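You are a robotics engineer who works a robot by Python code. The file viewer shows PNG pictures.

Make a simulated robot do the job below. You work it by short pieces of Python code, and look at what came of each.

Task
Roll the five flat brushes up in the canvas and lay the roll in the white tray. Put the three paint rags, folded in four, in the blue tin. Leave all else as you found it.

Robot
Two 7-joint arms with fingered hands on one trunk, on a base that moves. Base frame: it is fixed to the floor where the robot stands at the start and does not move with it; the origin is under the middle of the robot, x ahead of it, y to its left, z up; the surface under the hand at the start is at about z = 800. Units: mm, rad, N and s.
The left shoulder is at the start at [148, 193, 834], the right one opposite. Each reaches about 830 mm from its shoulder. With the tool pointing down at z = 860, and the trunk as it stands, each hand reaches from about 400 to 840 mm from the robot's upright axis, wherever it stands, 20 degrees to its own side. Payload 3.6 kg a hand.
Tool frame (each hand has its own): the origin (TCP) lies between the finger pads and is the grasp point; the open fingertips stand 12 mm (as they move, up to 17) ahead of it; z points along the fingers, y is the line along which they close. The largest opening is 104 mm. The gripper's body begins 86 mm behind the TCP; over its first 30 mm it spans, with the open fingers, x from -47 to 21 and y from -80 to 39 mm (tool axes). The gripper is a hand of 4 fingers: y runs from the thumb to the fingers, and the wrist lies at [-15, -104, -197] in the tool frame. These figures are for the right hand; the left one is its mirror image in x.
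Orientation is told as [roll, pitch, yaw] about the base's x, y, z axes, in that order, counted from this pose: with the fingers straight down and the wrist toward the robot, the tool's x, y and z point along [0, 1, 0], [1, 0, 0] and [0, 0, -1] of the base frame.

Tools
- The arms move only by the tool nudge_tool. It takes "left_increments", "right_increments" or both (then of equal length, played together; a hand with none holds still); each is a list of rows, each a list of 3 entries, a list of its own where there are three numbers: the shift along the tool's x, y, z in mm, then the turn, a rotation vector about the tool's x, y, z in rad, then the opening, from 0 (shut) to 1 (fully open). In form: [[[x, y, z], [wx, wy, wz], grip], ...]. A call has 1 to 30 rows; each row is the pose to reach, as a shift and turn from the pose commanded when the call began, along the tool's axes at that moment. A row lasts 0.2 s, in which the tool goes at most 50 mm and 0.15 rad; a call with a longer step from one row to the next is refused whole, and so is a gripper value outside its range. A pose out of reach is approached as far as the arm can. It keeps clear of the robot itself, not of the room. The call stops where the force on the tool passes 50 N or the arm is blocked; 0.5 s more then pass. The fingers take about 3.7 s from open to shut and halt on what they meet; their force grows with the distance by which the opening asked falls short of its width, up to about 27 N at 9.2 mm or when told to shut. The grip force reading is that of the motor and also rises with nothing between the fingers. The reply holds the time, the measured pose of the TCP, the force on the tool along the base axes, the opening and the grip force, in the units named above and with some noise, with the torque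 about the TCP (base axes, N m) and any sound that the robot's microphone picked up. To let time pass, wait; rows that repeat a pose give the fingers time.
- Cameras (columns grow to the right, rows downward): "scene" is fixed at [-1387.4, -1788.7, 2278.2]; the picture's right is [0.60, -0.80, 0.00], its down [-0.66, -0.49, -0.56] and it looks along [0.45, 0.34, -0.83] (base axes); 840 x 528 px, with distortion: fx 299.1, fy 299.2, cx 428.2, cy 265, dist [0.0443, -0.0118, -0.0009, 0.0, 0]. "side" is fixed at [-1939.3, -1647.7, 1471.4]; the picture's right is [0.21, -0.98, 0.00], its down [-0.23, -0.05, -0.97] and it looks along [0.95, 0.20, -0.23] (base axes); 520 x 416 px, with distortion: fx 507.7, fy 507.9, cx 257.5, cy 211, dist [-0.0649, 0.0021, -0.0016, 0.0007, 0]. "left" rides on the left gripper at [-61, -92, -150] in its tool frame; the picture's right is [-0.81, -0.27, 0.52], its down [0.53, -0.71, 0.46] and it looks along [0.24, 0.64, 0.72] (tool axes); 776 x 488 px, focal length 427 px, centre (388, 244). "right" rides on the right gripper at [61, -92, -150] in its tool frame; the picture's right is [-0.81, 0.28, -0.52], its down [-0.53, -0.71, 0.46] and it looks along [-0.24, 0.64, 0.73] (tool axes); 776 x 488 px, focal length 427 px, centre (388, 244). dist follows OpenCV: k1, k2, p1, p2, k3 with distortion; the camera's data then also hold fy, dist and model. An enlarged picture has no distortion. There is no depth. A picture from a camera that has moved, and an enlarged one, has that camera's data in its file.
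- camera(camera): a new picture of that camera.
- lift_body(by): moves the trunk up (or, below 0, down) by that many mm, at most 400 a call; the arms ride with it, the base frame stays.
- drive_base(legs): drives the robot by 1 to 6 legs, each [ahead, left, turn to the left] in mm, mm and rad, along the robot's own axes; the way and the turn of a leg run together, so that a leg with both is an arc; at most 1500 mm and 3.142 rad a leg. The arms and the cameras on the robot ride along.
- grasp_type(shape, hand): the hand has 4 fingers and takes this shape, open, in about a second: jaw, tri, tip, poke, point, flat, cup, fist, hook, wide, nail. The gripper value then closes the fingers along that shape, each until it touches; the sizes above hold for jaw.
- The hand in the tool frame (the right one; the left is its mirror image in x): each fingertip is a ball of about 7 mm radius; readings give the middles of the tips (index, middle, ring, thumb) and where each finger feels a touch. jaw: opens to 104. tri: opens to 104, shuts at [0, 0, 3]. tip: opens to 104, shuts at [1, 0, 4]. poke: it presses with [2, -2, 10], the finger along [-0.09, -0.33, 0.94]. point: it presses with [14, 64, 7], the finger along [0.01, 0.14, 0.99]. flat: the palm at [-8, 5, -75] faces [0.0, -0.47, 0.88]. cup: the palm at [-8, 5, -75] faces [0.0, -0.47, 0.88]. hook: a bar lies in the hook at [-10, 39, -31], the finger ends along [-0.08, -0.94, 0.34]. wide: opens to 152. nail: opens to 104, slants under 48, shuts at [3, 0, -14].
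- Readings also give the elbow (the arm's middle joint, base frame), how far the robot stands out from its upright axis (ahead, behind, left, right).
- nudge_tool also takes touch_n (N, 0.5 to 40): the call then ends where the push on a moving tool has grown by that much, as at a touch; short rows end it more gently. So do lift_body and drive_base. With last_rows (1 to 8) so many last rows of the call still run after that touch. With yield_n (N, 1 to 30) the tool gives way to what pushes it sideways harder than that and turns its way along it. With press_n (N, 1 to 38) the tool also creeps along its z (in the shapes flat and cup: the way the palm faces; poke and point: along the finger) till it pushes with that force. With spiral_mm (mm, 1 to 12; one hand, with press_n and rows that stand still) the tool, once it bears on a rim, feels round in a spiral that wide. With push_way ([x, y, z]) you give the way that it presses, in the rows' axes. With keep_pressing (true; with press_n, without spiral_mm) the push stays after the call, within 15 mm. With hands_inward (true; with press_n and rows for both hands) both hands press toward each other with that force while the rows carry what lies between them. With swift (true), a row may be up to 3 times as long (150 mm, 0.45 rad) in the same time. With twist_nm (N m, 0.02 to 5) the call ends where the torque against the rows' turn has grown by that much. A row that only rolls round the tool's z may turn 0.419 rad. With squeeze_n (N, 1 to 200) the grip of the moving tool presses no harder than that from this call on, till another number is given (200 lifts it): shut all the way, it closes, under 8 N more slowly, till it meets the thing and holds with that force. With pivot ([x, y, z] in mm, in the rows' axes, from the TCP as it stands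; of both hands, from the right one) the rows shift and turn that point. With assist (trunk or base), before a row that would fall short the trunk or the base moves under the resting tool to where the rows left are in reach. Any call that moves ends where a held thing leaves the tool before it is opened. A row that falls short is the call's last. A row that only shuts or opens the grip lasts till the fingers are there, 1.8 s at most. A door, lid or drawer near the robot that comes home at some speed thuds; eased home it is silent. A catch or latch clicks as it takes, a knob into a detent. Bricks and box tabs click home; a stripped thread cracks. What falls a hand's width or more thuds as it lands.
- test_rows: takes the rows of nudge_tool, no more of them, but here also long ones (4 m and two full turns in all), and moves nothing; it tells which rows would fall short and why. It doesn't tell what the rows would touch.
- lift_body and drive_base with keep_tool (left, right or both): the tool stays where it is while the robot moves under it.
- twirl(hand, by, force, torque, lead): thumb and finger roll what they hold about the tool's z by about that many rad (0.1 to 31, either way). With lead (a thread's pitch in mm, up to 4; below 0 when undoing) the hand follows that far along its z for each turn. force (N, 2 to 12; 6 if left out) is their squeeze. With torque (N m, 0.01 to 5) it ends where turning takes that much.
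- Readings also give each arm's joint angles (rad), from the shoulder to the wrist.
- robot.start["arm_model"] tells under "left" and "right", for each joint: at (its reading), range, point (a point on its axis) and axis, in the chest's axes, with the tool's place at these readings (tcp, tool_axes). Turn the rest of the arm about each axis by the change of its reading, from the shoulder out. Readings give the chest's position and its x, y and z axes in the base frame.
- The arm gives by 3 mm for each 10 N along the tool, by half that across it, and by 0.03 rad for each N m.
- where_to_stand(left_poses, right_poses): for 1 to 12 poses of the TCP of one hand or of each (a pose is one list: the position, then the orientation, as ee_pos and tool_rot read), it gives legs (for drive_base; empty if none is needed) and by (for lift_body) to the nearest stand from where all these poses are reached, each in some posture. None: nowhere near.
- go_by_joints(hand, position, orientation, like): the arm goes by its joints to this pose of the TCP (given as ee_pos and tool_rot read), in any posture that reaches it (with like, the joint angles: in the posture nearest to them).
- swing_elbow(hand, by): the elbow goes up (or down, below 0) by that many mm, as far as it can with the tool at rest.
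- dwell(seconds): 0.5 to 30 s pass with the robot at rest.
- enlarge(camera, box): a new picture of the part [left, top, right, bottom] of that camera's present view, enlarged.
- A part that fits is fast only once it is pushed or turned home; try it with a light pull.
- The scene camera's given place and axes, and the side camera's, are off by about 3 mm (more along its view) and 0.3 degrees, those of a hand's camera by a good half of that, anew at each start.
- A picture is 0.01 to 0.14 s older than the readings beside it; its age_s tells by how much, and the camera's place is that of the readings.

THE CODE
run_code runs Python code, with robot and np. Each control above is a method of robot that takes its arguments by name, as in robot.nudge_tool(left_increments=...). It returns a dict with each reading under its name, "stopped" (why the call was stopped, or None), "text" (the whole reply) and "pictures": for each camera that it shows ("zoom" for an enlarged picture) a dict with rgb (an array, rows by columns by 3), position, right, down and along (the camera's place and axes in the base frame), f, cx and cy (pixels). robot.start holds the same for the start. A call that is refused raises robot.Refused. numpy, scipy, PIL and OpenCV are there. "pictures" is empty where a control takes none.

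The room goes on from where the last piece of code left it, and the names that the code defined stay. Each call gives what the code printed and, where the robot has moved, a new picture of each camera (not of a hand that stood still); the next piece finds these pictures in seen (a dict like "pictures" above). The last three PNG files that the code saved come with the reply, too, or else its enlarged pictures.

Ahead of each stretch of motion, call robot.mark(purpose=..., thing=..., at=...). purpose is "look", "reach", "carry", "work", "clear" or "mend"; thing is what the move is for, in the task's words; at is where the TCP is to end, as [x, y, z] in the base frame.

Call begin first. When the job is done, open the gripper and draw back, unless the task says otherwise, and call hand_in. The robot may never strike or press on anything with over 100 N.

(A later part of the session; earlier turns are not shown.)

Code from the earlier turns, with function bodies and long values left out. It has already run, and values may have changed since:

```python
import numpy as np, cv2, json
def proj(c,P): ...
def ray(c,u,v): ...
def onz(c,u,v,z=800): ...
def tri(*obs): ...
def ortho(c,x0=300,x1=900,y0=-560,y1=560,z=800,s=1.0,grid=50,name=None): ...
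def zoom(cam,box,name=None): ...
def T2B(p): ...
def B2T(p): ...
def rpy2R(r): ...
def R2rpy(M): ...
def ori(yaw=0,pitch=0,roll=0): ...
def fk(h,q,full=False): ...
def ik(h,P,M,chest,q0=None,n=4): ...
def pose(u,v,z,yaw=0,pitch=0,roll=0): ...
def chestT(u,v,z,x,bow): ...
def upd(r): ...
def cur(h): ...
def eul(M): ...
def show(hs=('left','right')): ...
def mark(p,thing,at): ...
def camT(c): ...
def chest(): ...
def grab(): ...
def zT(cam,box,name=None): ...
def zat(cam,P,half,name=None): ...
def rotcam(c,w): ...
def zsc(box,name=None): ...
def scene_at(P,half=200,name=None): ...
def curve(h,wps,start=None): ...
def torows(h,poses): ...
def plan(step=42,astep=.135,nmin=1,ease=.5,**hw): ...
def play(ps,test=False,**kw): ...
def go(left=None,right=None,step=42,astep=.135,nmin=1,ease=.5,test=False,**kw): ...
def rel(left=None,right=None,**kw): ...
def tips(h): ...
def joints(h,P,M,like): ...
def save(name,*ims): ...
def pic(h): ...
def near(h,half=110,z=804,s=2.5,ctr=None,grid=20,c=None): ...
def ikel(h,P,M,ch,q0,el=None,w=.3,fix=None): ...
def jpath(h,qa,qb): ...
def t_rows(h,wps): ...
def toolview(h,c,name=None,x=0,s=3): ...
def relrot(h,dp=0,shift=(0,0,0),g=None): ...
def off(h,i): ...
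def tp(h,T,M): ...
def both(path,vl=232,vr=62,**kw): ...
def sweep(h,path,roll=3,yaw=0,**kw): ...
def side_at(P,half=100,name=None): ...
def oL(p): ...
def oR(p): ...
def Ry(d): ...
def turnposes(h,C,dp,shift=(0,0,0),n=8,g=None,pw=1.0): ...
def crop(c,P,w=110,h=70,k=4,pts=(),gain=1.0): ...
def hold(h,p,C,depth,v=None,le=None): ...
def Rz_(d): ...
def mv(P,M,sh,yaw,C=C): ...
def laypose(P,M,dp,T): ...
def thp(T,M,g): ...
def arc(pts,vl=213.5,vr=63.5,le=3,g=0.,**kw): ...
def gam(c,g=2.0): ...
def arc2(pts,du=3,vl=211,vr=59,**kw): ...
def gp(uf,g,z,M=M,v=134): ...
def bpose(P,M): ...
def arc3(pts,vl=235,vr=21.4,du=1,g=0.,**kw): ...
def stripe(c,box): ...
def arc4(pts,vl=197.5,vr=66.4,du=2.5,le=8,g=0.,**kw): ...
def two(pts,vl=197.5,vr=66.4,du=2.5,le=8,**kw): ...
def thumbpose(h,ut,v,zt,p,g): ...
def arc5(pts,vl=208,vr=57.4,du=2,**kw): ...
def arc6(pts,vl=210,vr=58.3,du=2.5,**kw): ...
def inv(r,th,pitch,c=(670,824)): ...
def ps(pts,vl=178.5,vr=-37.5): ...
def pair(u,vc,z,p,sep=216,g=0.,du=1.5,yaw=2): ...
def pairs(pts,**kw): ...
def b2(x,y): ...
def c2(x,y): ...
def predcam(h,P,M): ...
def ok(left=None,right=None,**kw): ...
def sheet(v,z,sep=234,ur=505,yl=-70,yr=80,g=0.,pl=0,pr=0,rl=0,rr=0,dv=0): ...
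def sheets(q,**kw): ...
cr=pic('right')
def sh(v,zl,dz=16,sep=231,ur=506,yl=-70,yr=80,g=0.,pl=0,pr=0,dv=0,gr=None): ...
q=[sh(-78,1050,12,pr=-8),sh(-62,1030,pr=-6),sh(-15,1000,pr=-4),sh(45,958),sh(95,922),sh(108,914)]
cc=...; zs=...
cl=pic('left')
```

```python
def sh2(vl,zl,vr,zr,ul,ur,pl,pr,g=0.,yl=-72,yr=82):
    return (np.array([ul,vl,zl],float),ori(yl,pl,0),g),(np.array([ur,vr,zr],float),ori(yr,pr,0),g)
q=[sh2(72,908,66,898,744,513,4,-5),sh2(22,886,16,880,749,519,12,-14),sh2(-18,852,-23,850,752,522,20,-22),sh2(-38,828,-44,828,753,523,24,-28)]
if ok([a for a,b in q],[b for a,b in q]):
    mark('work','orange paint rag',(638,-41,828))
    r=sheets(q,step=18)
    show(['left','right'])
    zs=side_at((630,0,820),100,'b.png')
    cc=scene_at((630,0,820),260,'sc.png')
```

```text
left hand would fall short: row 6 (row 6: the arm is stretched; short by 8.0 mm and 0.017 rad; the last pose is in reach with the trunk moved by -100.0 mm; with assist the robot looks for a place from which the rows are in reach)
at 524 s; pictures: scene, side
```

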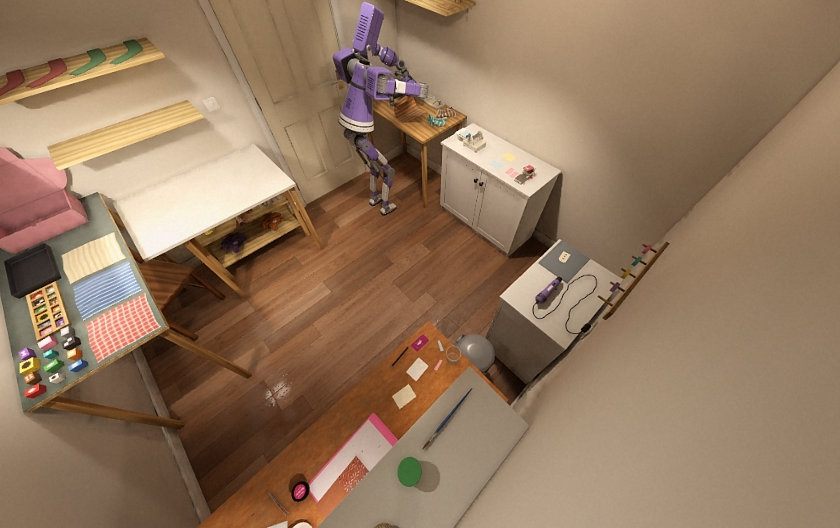

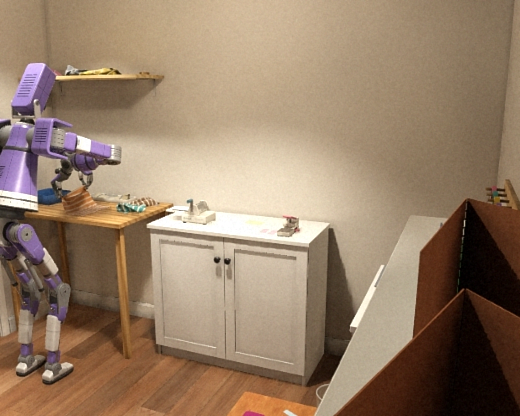

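```python
q=[sh2(72,908,66,898,744,513,2,-5),sh2(22,886,16,880,749,519,5,-14),sh2(-18,852,-23,850,752,522,8,-22),sh2(-38,828,-44,828,753,523,10,-28)]
qq=q+[sh2(-40,818,-46,818,753,523,10,-28),sh2(-55,830,-60,830,753,523,5,-28)]
if ok([a for a,b in qq],[b for a,b in qq]):
    mark('work','orange paint rag',(638,-41,828))
    r=sheets(q,step=18)
    show(['left','right'])
    zs=side_at((630,0,820),100,'b.png')
    cc=scene_at((630,0,820),260,'sc.png')
```

```text
left P [752.8 -38.2 827.8] ypr [-71.9   9.8   0.2] F [-0.9  0.1  0.1] w 0.0 ff 18.2 elb [ 535.6  178.8 1176. ] q [1.74, -0.01, -2.16, 0.74, -0.86, 0.66, 2.35]
right P [522.3 -44.  827.5] ypr [ 82.1 -27.7   0.1] F [ 1.5 -1.5  0.2] w 0.0 ff 18.1 elb [ 458.9 -388.1 1189. ] q [1.76, 0.8, -2.48, 1.85, 0.92, 0.46, 0.06]
left joints allow a turn about the tool's z of: [0.175, -0.349] | right joints allow a turn about the tool's z of: [0.349, -4.189]
at 527 s; pictures: scene, right, left, side, b.png, sc.png
```

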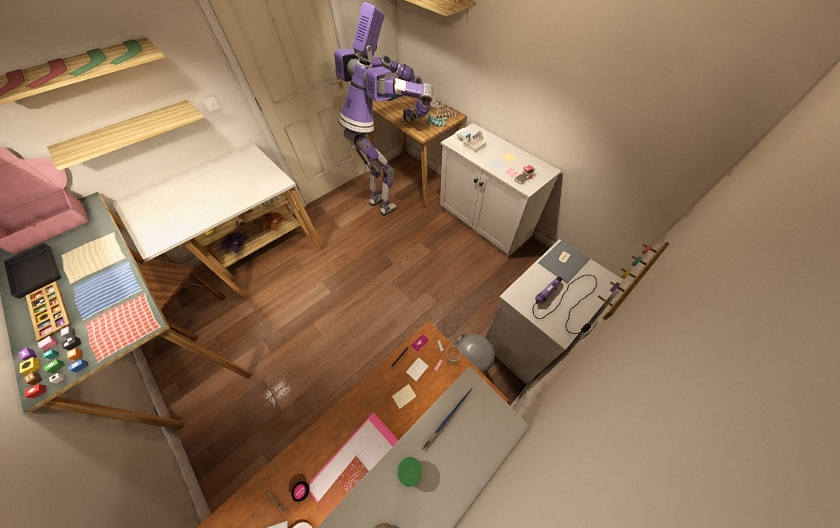

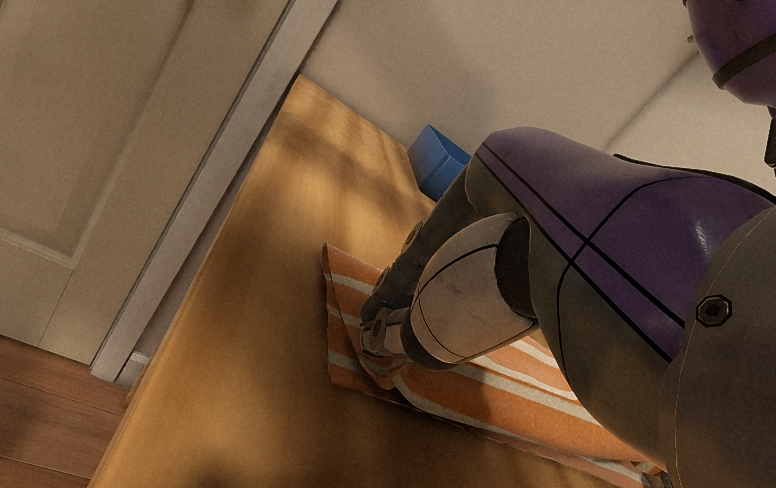

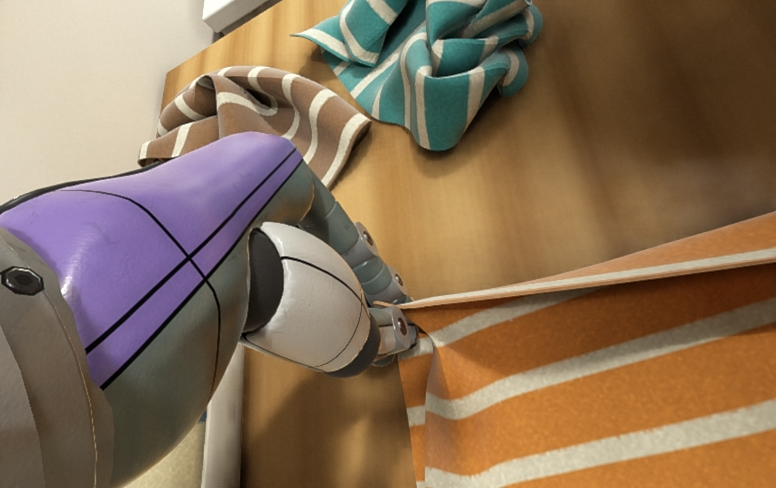

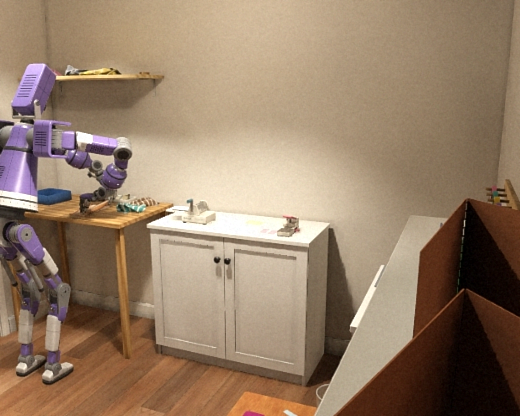

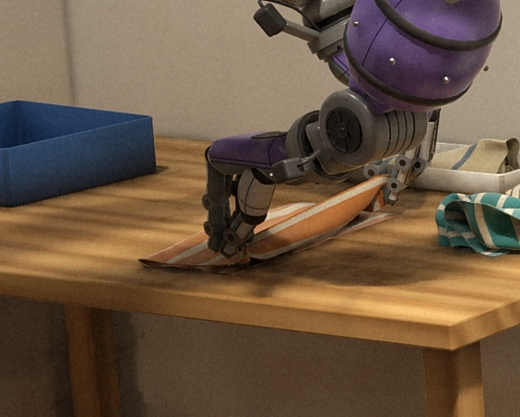

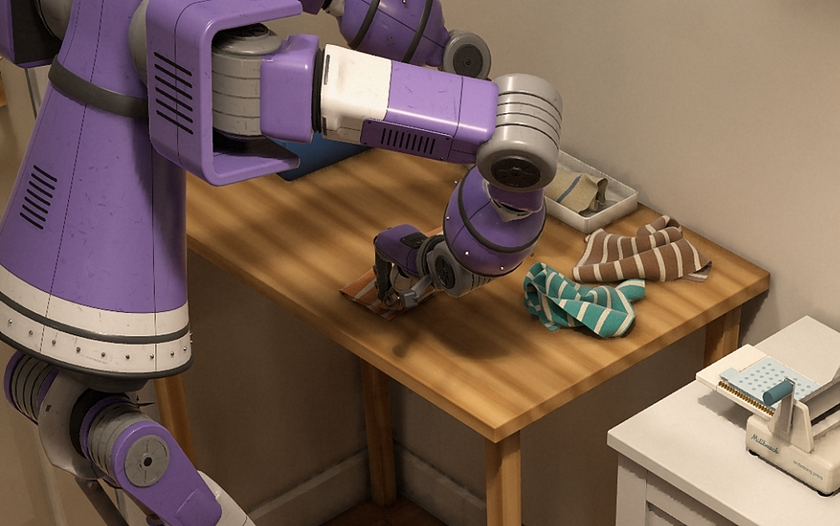

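```python
cr=pic('right'); cl=pic('left')
print('near hem',onz(cr,331,383,802),'fold near',onz(cr,325,243,808), 'far hem', tri((zs,394,216),(cr,648,484)))
zr=zat('right',(530,-40,815),60,'a.png')
zl=zat('left',(745,-30,820),60,'b.png')
save('o.png',ortho(cl,480,800,-100,100,z=806,s=3,grid=20),ortho(cr,480,800,-100,100,z=804,s=3,grid=20))
```

```text
near hem [512.5 -58.7 802. ] fold near [503.7  41.8 808. ] far hem (array([782.2, -24. , 794.7]), [np.float64(0.299119042061857), np.float64(0.2991190420617309)])
at 527 s; pictures: a.png, b.png, o.png
```

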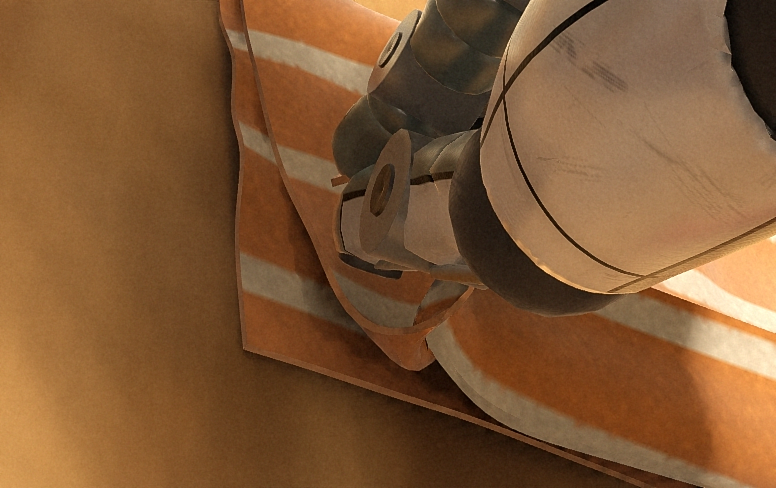

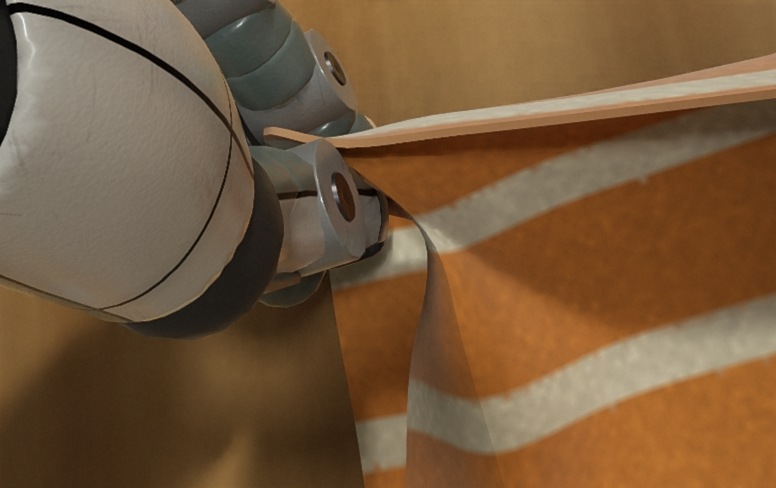

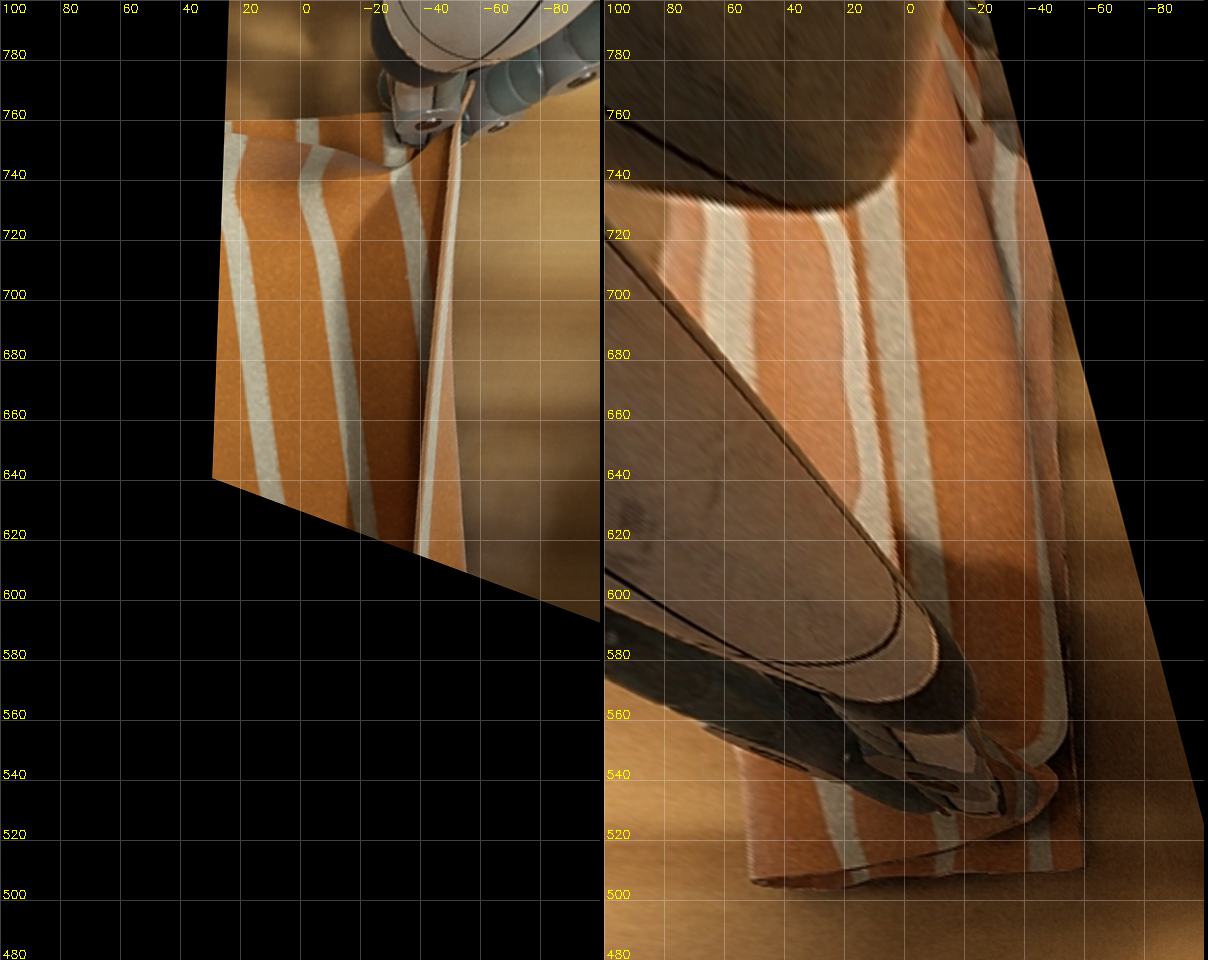

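```python
q1=[sh2(-5,862,-12,858,752,521,6,-20),sh2(48,908,38,900,749,518,2,-10),sh2(74,912,62,908,748,517,0,-6)]
q2=[sh2(40,882,30,880,751,520,4,-12),sh2(0,842,-8,842,753,522,8,-20),sh2(-27,816,-35,817,754,523,10,-24)]
mark('mend','orange paint rag',(638,-31,816))
if ok([a for a,b in q1+q2],[b for a,b in q1+q2]):
    r=sheets(q1+q2,step=18)
    show(['left','right'])
    cr=pic('right'); cl=pic('left')
    zs=side_at((630,0,820),100,'b.png')
    save('o.png',ortho(cl,480,800,-100,100,z=806,s=3,grid=20),ortho(cr,480,800,-100,100,z=804,s=3,grid=20))
```

```text
left P [754.4 -26.8 815.9] ypr [-71.8   9.8   0.2] F [-0.7 -0.3  0.5] w 0.0 ff 18.4 elb [ 532.2  181.2 1166. ] q [1.69, -0.01, -2.14, 0.7, -0.85, 0.67, 2.29]
right P [523.4 -35.4 817.1] ypr [ 82.2 -24.5  -0.1] F [ 1.6 -1.1  0.9] w 0.0 ff 17.7 elb [ 457.4 -385.3 1178. ] q [1.69, 0.79, -2.38, 1.84, 0.88, 0.34, 0.08]
left joints allow a turn about the tool's z of: [0.175, -0.349] | right joints allow a turn about the tool's z of: [0.175, -4.189]
at 528 s; pictures: scene, right, left, side, b.png, o.png
```

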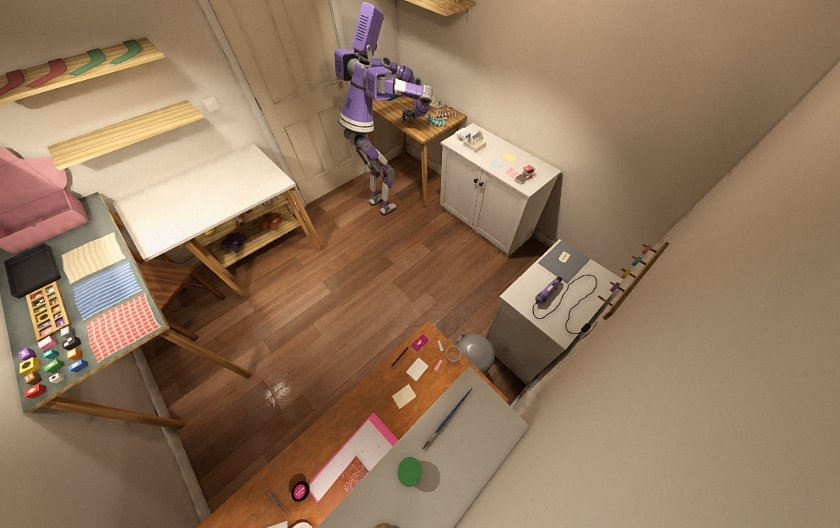

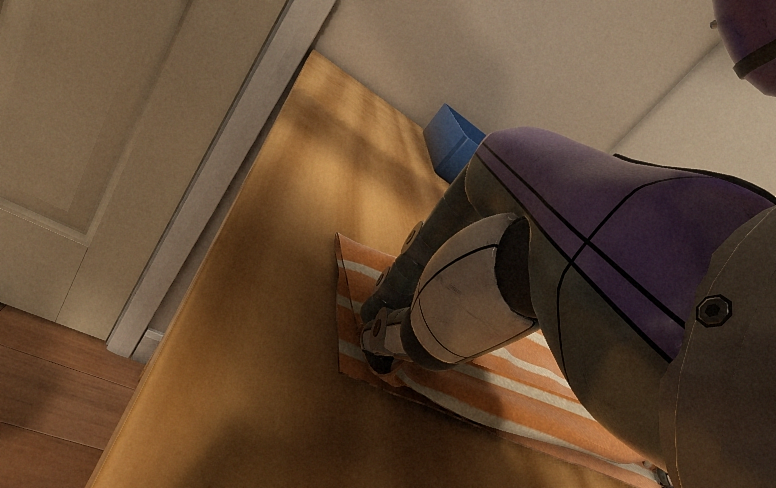

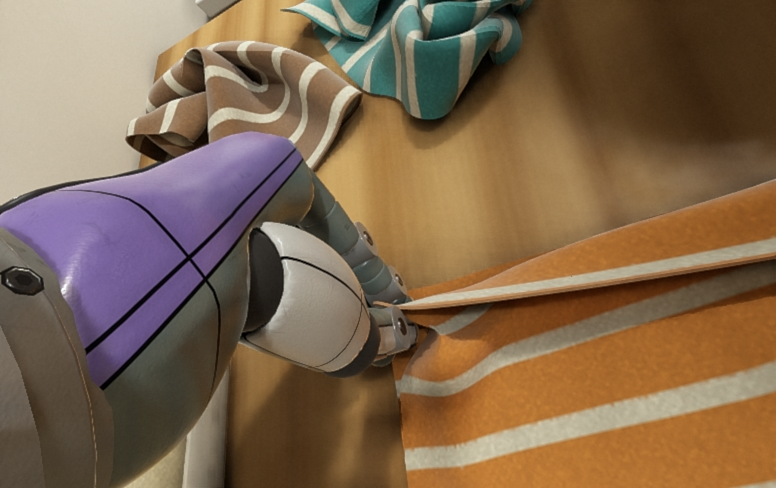

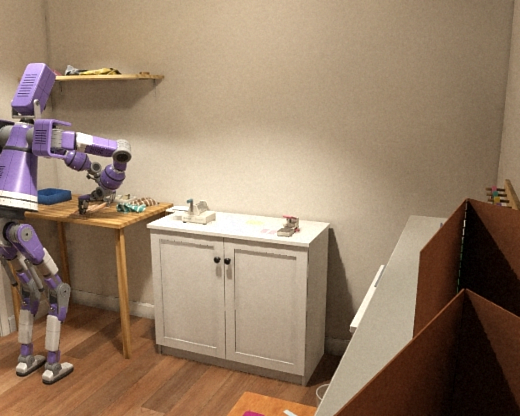

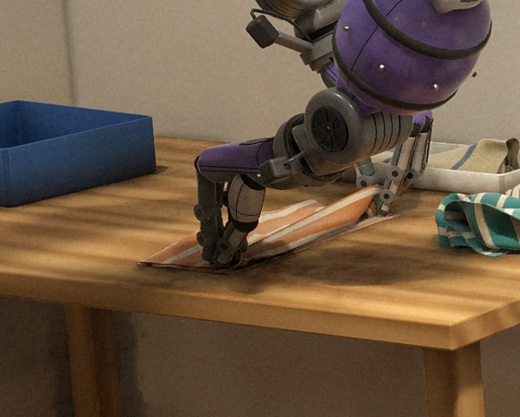

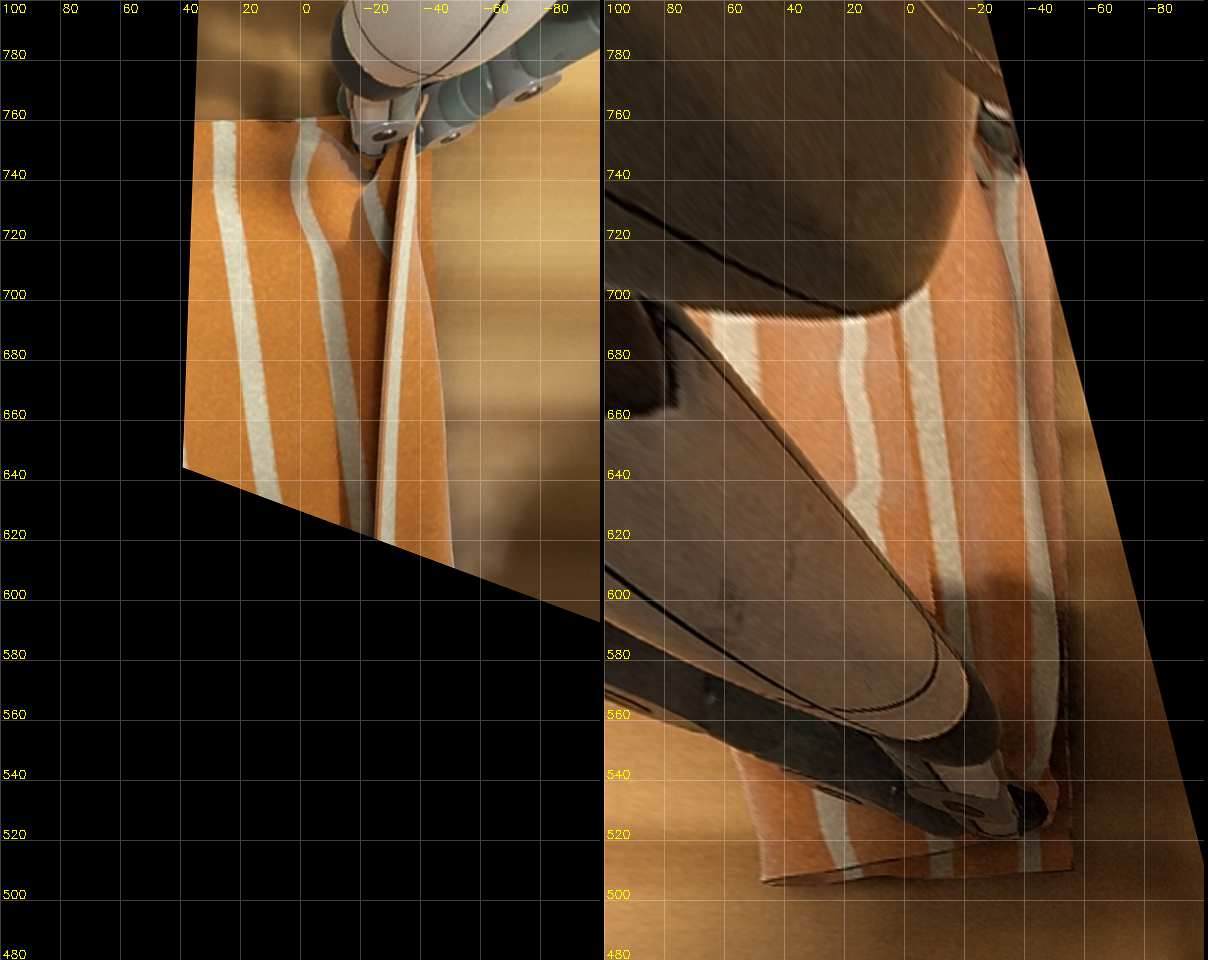

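```python
_plan=plan
def plan(step=42,astep=.135,nmin=1,ease=.5,**hw):
    for h,w in hw.items():
        if w:
            c=curve(h,w); ps=[c(x)[0] for x in np.linspace(0,1,80)]
            nmin=max(nmin,int(sum(np.linalg.norm(a-b) for a,b in zip(ps[:-1],ps[1:]))/step))
    return _plan(step,astep,nmin,ease,**hw)
q1=[sh2(-18,840,-25,840,753,522,8,-22),sh2(10,875,2,870,752,521,6,-18),sh2(48,912,38,904,749,518,2,-10),sh2(76,914,64,909,748,517,0,-6)]
if ok([a for a,b in q1],[b for a,b in q1]):
    r=sheets(q1,step=20)
    show(['left','right'])
    cr=pic('right'); cl=pic('left')
    zs=side_at((630,0,820),100,'b.png')
    cc=scene_at((630,0,820),260)
    save('o.png',ortho(cl,480,800,-100,100,z=802,s=3,grid=20),ortho(cc,480,800,-100,100,z=802,s=3,grid=20))
```

```text
left P [748.3  76.  914. ] ypr [-71.9   0.5  -0.1] F [-0.9 -0.5 -0.2] w 0.0 ff 18.0 elb [ 520.2  330.5 1239. ] q [1.93, 0.48, -2.08, 1.27, -0.84, 0.6, 2.24]
right P [517.1  65.  908.3] ypr [81.5 -5.8  0.1] F [ 1.4 -0.4  0. ] w 0.0 ff 18.0 elb [ 498.9 -334.1 1186. ] q [1.72, 0.61, -1.91, 2.13, 0.94, -0.56, 0.34]
left joints allow a turn about the tool's z of: [0.873, -0.349] | right joints allow a turn about the tool's z of: [1.571, -0.175]
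at 531 s; pictures: scene, right, left, side, b.png, o.png
```

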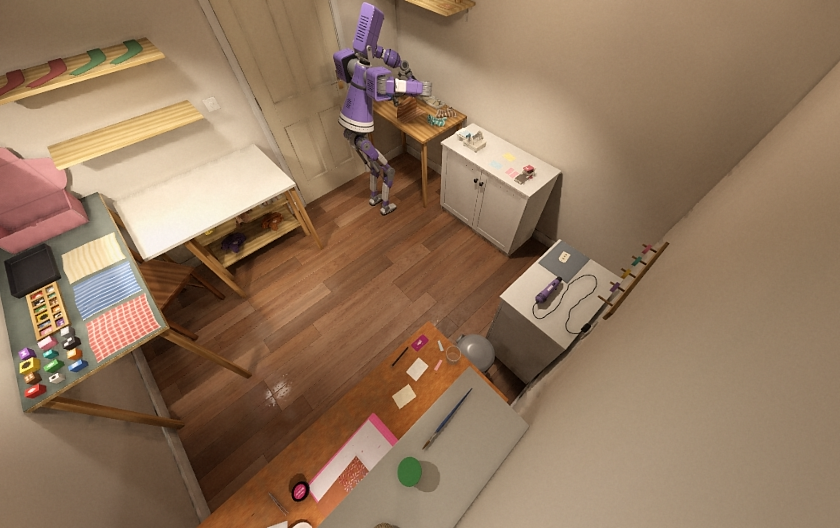

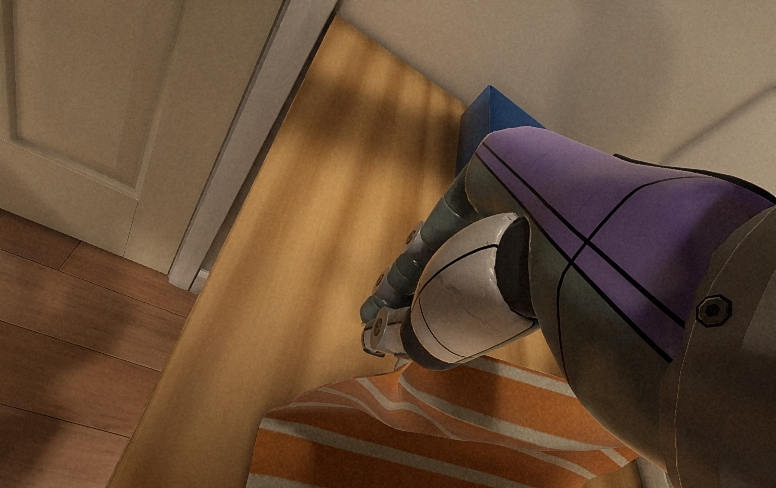

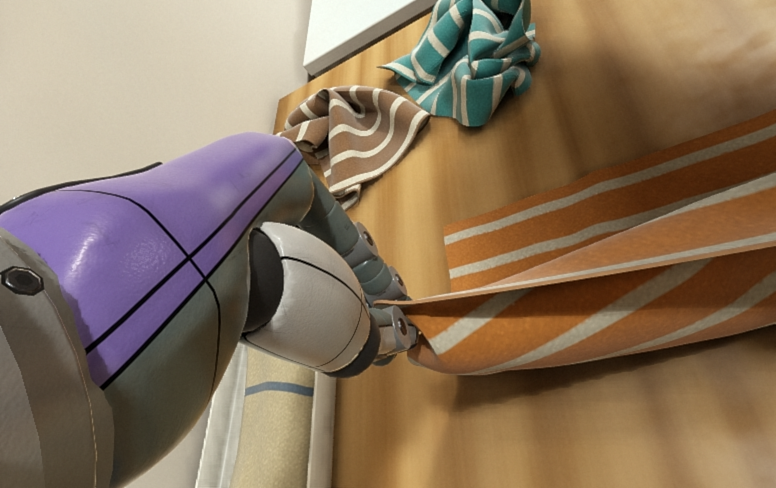

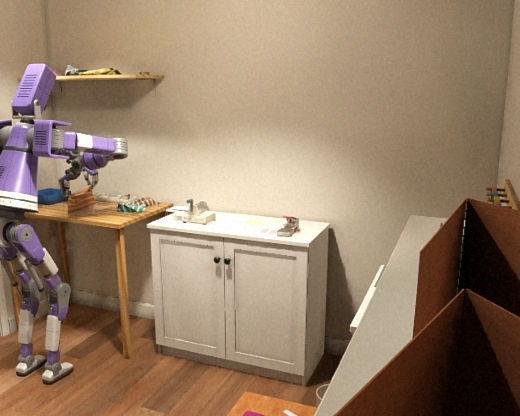

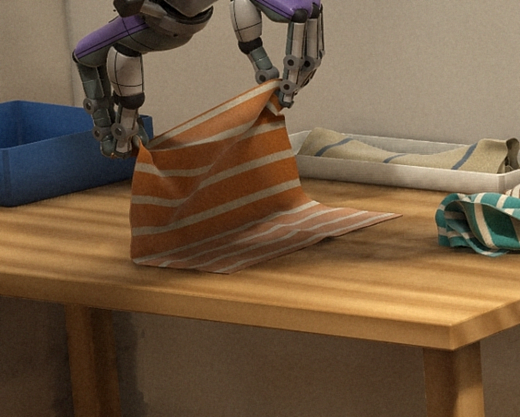

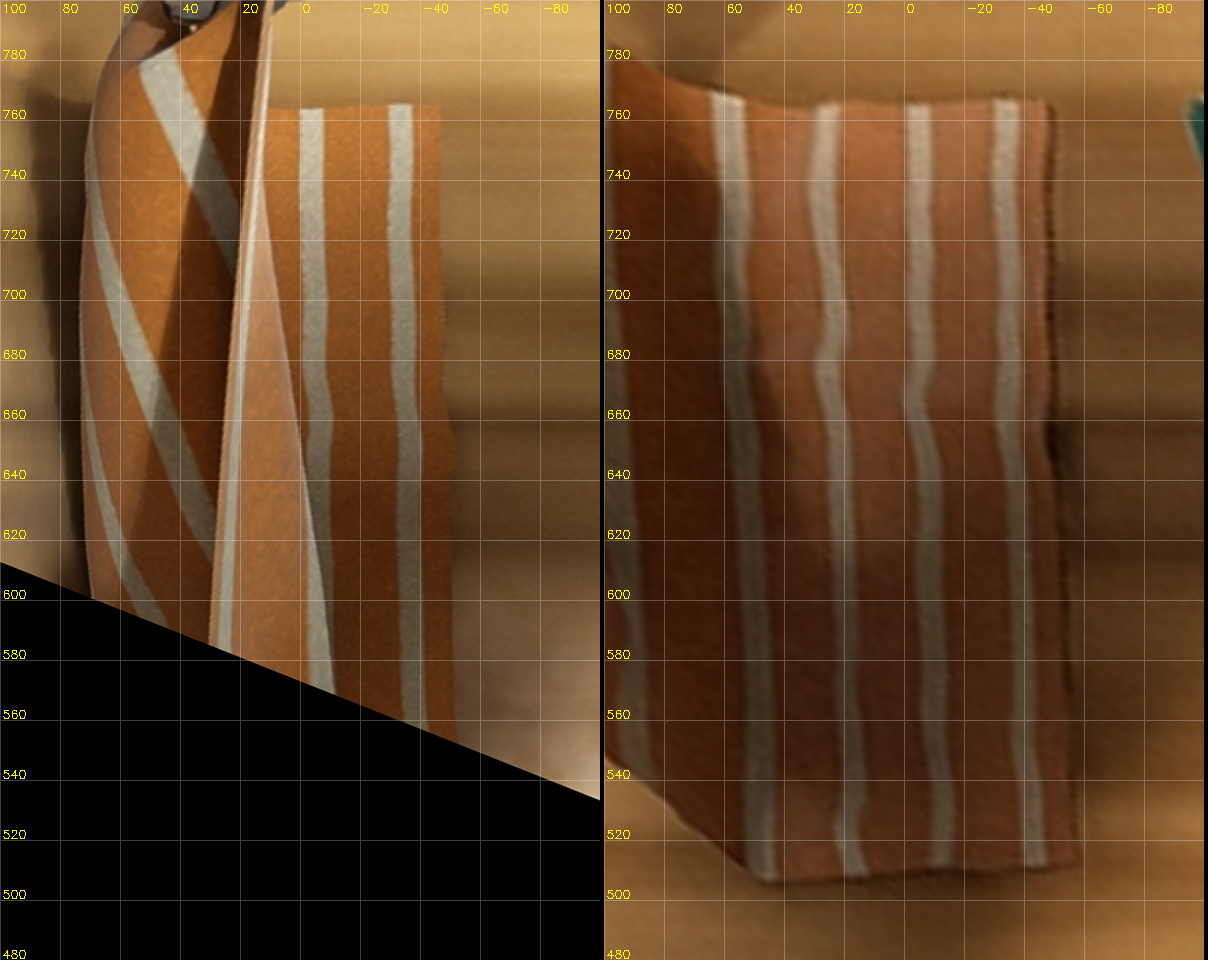

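```python
print('crease near',onz(cr,262,418,803),tri((cr,262,418),(zs,132,262)))
print('hem near',onz(zs,232,274,802))
zr=zat('right',(512,45,830),70,'a.png')
z=side_at((520,20,840),40)
save('b.png',cv2.resize(z['rgb'][130:300,170:370],None,fx=5,fy=5,interpolation=cv2.INTER_CUBIC))
```

```text
crease near [505.7  50.5 803. ] (array([506. ,  49.2, 804.4]), [np.float64(1.049311650113022), np.float64(1.0493116501124518)])
hem near [512.1 -60.1 802. ]
at 531 s; pictures: a.png, b.png
```

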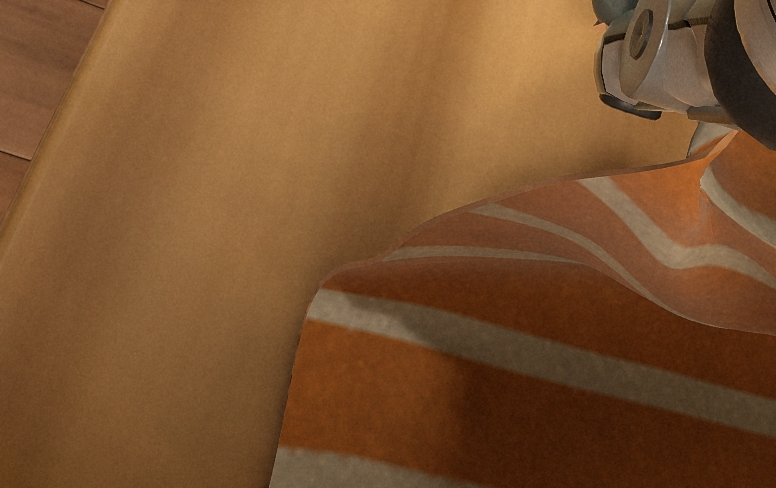

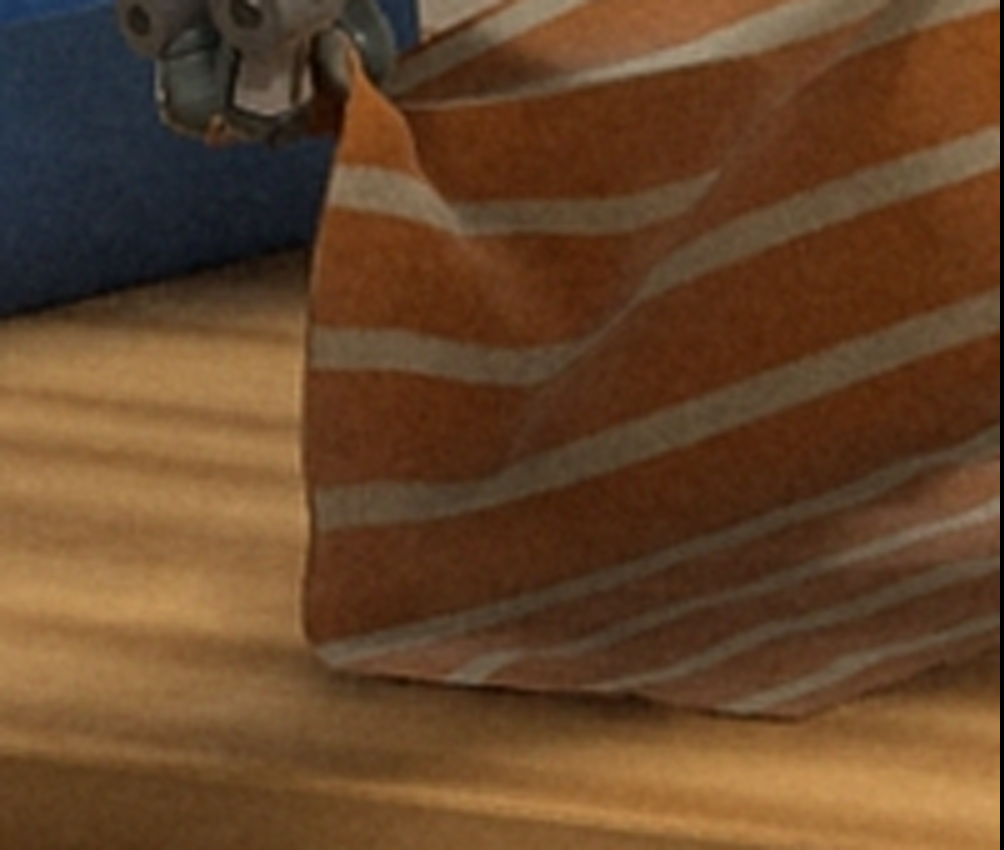

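```python
q2=[sh2(44,884,33,880,751,520,4,-12),sh2(3,843,-6,842,753,522,8,-20),sh2(-26,817,-35,818,754,523,10,-24)]
mark('work','orange paint rag',(638,-31,817))
r=sheets(q2,step=16)
show(['left','right'])
cr=pic('right'); cl=pic('left')
zs=side_at((630,0,820),100,'b.png')
save('o.png',ortho(cl,480,800,-100,100,z=806,s=3,grid=20),ortho(cr,480,800,-100,100,z=804,s=3,grid=20))
```

```text
left P [754.1 -27.2 817.9] ypr [-72.    9.9   0.1] F [-0.8  0.2  0.1] w 0.0 ff 18.0 elb [ 533.8  183.5 1168. ] q [1.71, 0.0, -2.15, 0.72, -0.86, 0.67, 2.31]
right P [523.2 -35.6 818.2] ypr [ 82.2 -24.    0. ] F [ 1.4 -1.   0.2] w 0.0 ff 17.9 elb [ 456.8 -387.5 1179. ] q [1.71, 0.8, -2.38, 1.86, 0.87, 0.33, 0.1]
left joints allow a turn about the tool's z of: [0.175, -0.349] | right joints allow a turn about the tool's z of: [0.175, -4.189]
at 534 s; pictures: scene, right, left, side, b.png, o.png
```

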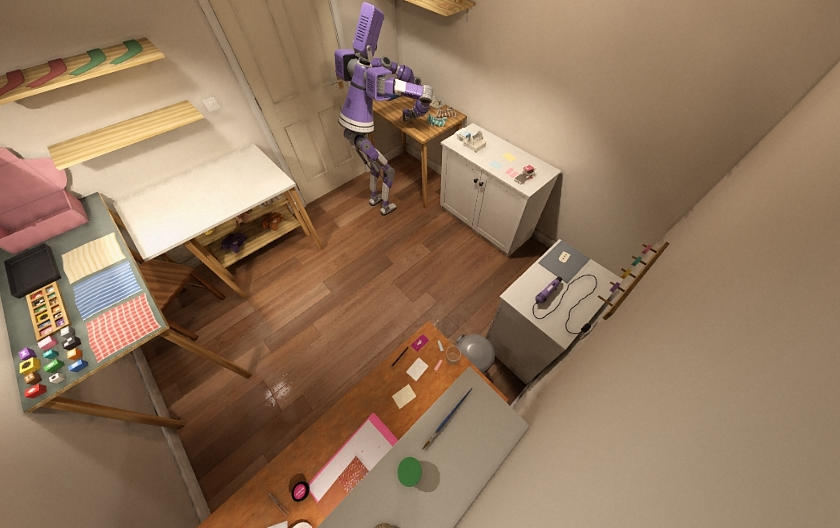

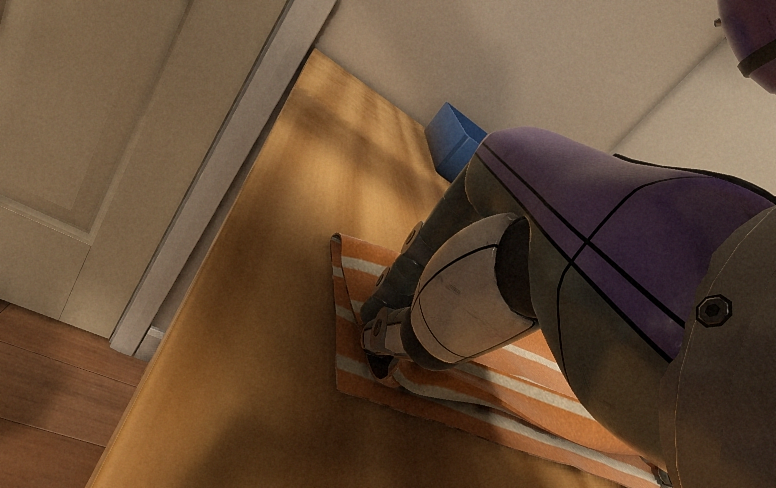

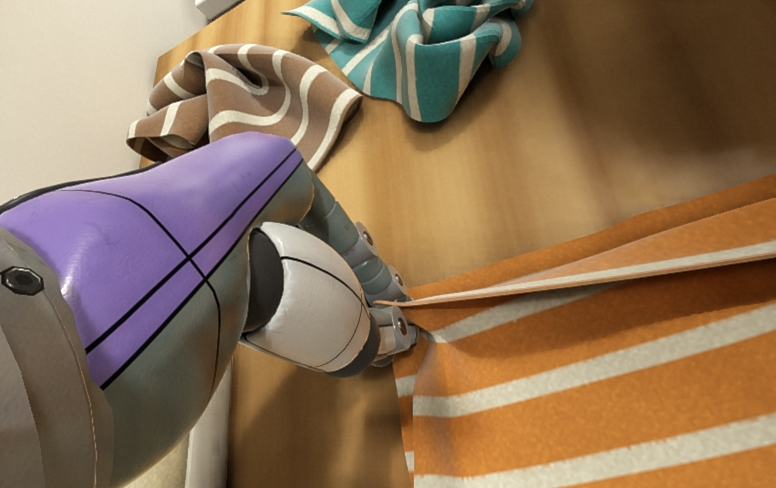

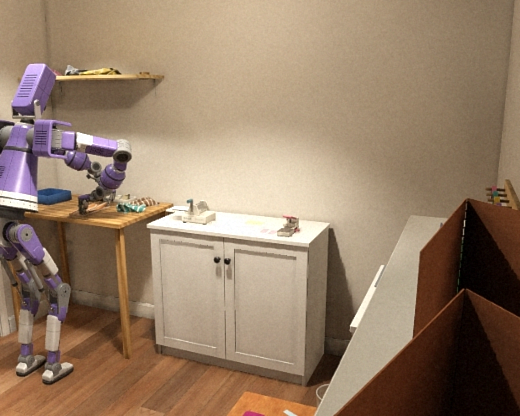

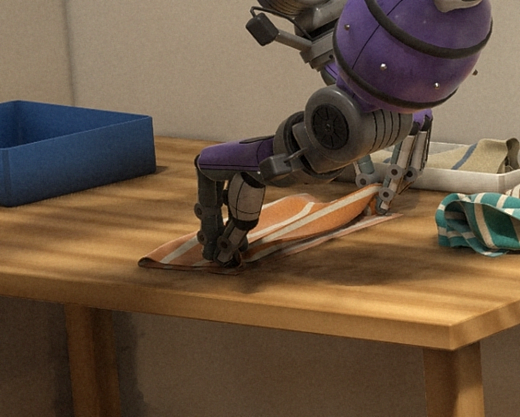

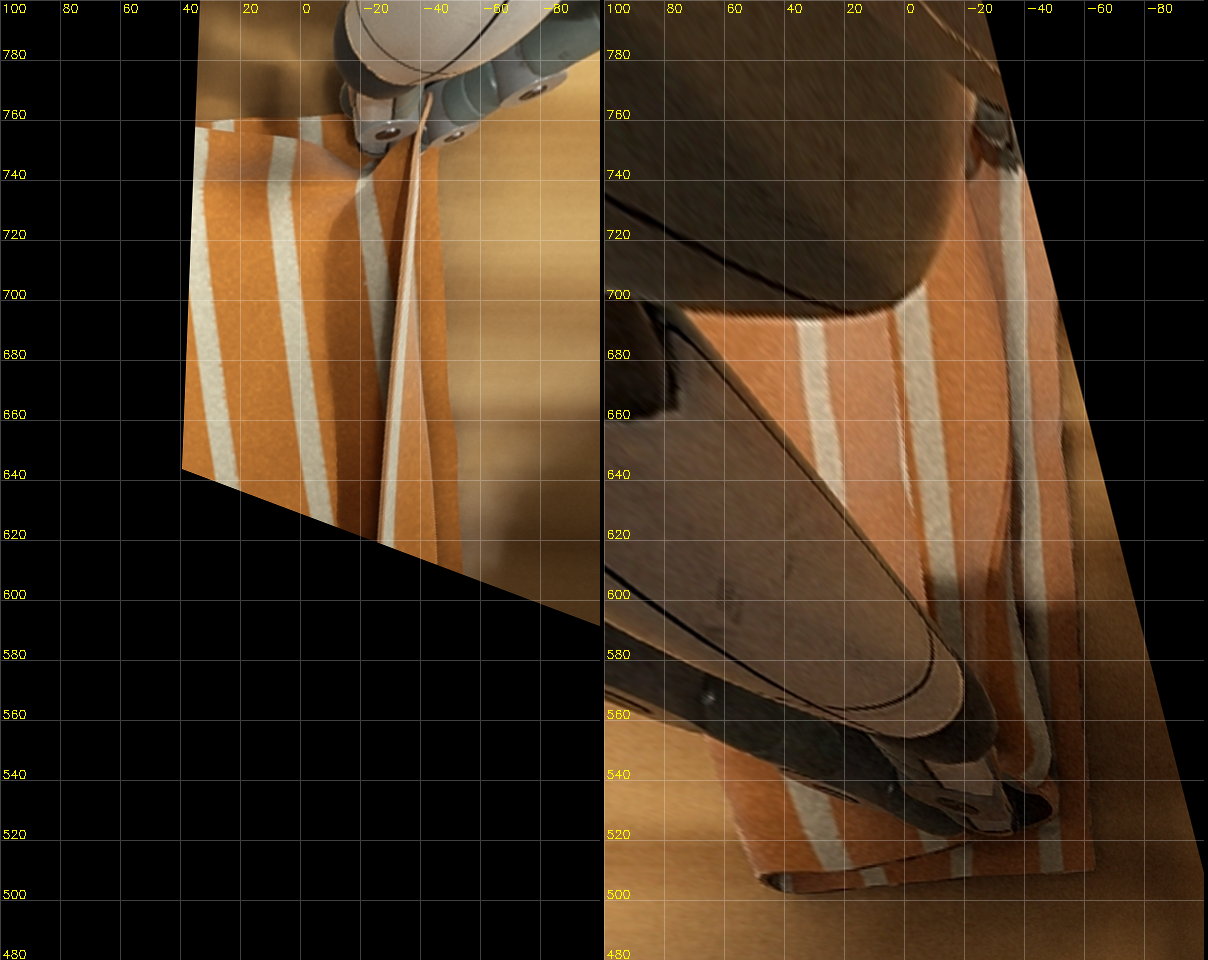

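```python
mark('clear','orange paint rag',(600,0,900))
r=rel(left=[((0,-8,-1),0.),((0,-10,0),0.14),((0,-22,1),0.14),((0,-34,3),0.14),((0,-42,14),0.16)],
      right=[((0,-8,-1),0.),((0,-10,3),0.14),((0,-22,4),0.14),((0,-34,6),0.14),((0,-42,16),0.16)])
L=[(np.array([740,-60,880.]),ori(-66,5,0),0.25),(np.array([650,50,920.]),ori(-42,5,0),0.35),(np.array([545,90,905.]),ori(-24,6,0),0.4)]
R=[(np.array([520,-85,875.]),ori(72,-14,0),0.25),(np.array([525,-85,900.]),ori(46,0,0),0.35),(np.array([535,-70,905.]),ori(24,6,0),0.4)]
if ok(L,R):
    r=go(L,R,step=32)
    show(['left','right'])
    cr=pic('right'); cl=pic('left')
    zs=side_at((630,0,820),100,'b.png')
    save('o.png',ortho(cl,480,800,-100,100,z=806,s=3,grid=20),ortho(cr,480,800,-100,100,z=806,s=3,grid=20))
```

```text
left hand would fall short: row 6, 7, 8, 9, 10, 11, 12 (row 6: joint 3, 7 at its end (1 is at the shoulder); short by 42.0 mm and 0.105 rad; another posture of the arm reaches the last pose; with assist the robot looks for a place from which the rows are in reach)
at 535 s; pictures: scene, right, left, side
```

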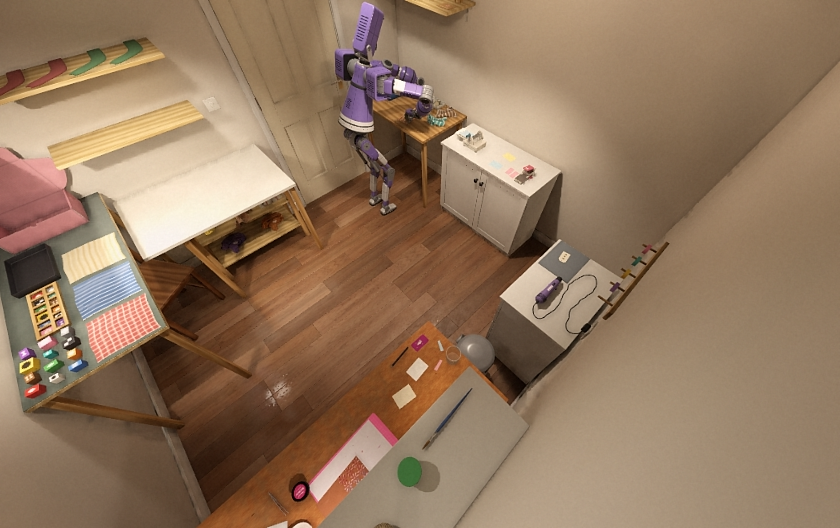

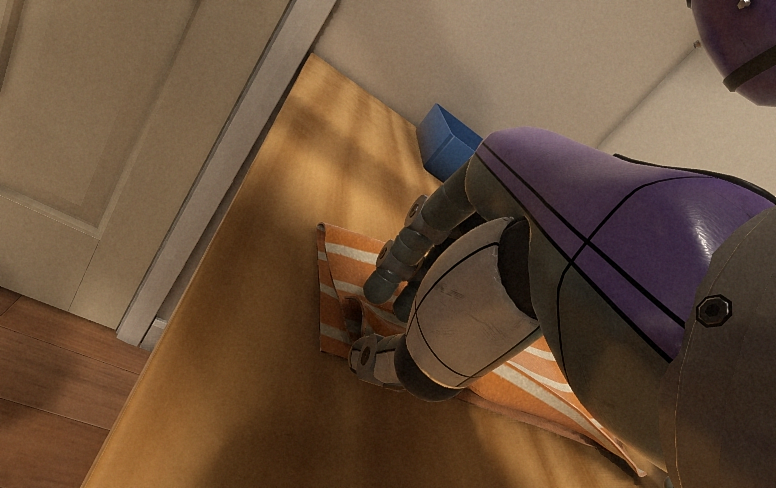

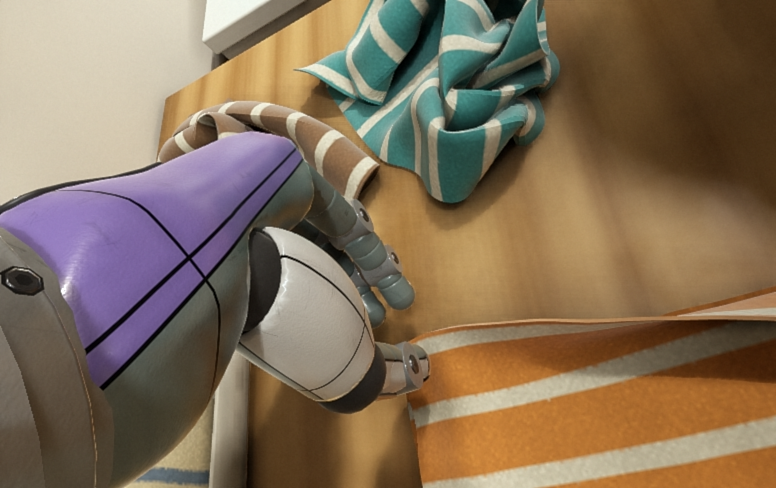

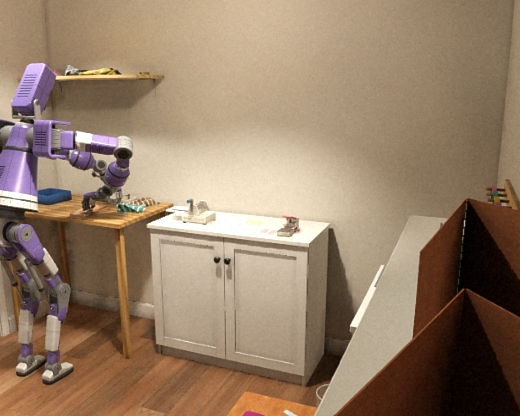

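```python
show(['left','right'])
R=[(np.array([520,-85,875.]),ori(72,-14,0),0.25),(np.array([525,-85,900.]),ori(46,0,0),0.35),(np.array([535,-70,905.]),ori(24,6,0),0.4)]
cands={
'a':[(np.array([740,-50,880.]),ori(-66,-5,0),0.25),(np.array([690,30,920.]),ori(-50,-25,0),0.3),(np.array([620,80,920.]),ori(-24,-22,0),0.35),(np.array([545,90,905.]),ori(-24,6,0),0.4)],
'b':[(np.array([740,-50,880.]),ori(-62,-8,5),0.25),(np.array([690,30,920.]),ori(-45,-20,10),0.3),(np.array([620,80,920.]),ori(-24,-15,5),0.35),(np.array([545,90,905.]),ori(-24,6,0),0.4)],
'c':[(np.array([740,-50,880.]),ori(-60,-10,0),0.25),(np.array([690,30,920.]),ori(-35,-25,0),0.3),(np.array([620,80,920.]),ori(-20,-15,0),0.35),(np.array([545,90,905.]),ori(-24,6,0),0.4)],
}
for k,L in cands.items(): print(k,ok(L,R,step=32))
```

```text
left P [754.1 -68.3 831.4] ypr [-72.    9.9   0.1] F [ 0.3 -0.5 -0.1] w 17.4 ff 0.1 elb [ 526.5  150.6 1159. ] q [1.66, -0.1, -1.99, 0.59, -1.04, 0.76, 2.38]
right P [523.8 -77.1 833.9] ypr [ 82.2 -24.    0. ] F [ 0.1 -1.4  0.1] w 17.4 ff 0.0 elb [ 432.3 -415.3 1197. ] q [1.76, 0.92, -2.4, 1.87, 0.55, 0.37, 0.37]
left joints allow a turn about the tool's z of: [0.0, -0.175] | right joints allow a turn about the tool's z of: [0.349, -4.189]
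a True
b True
c True
at 535 s; pictures: scene, side
```

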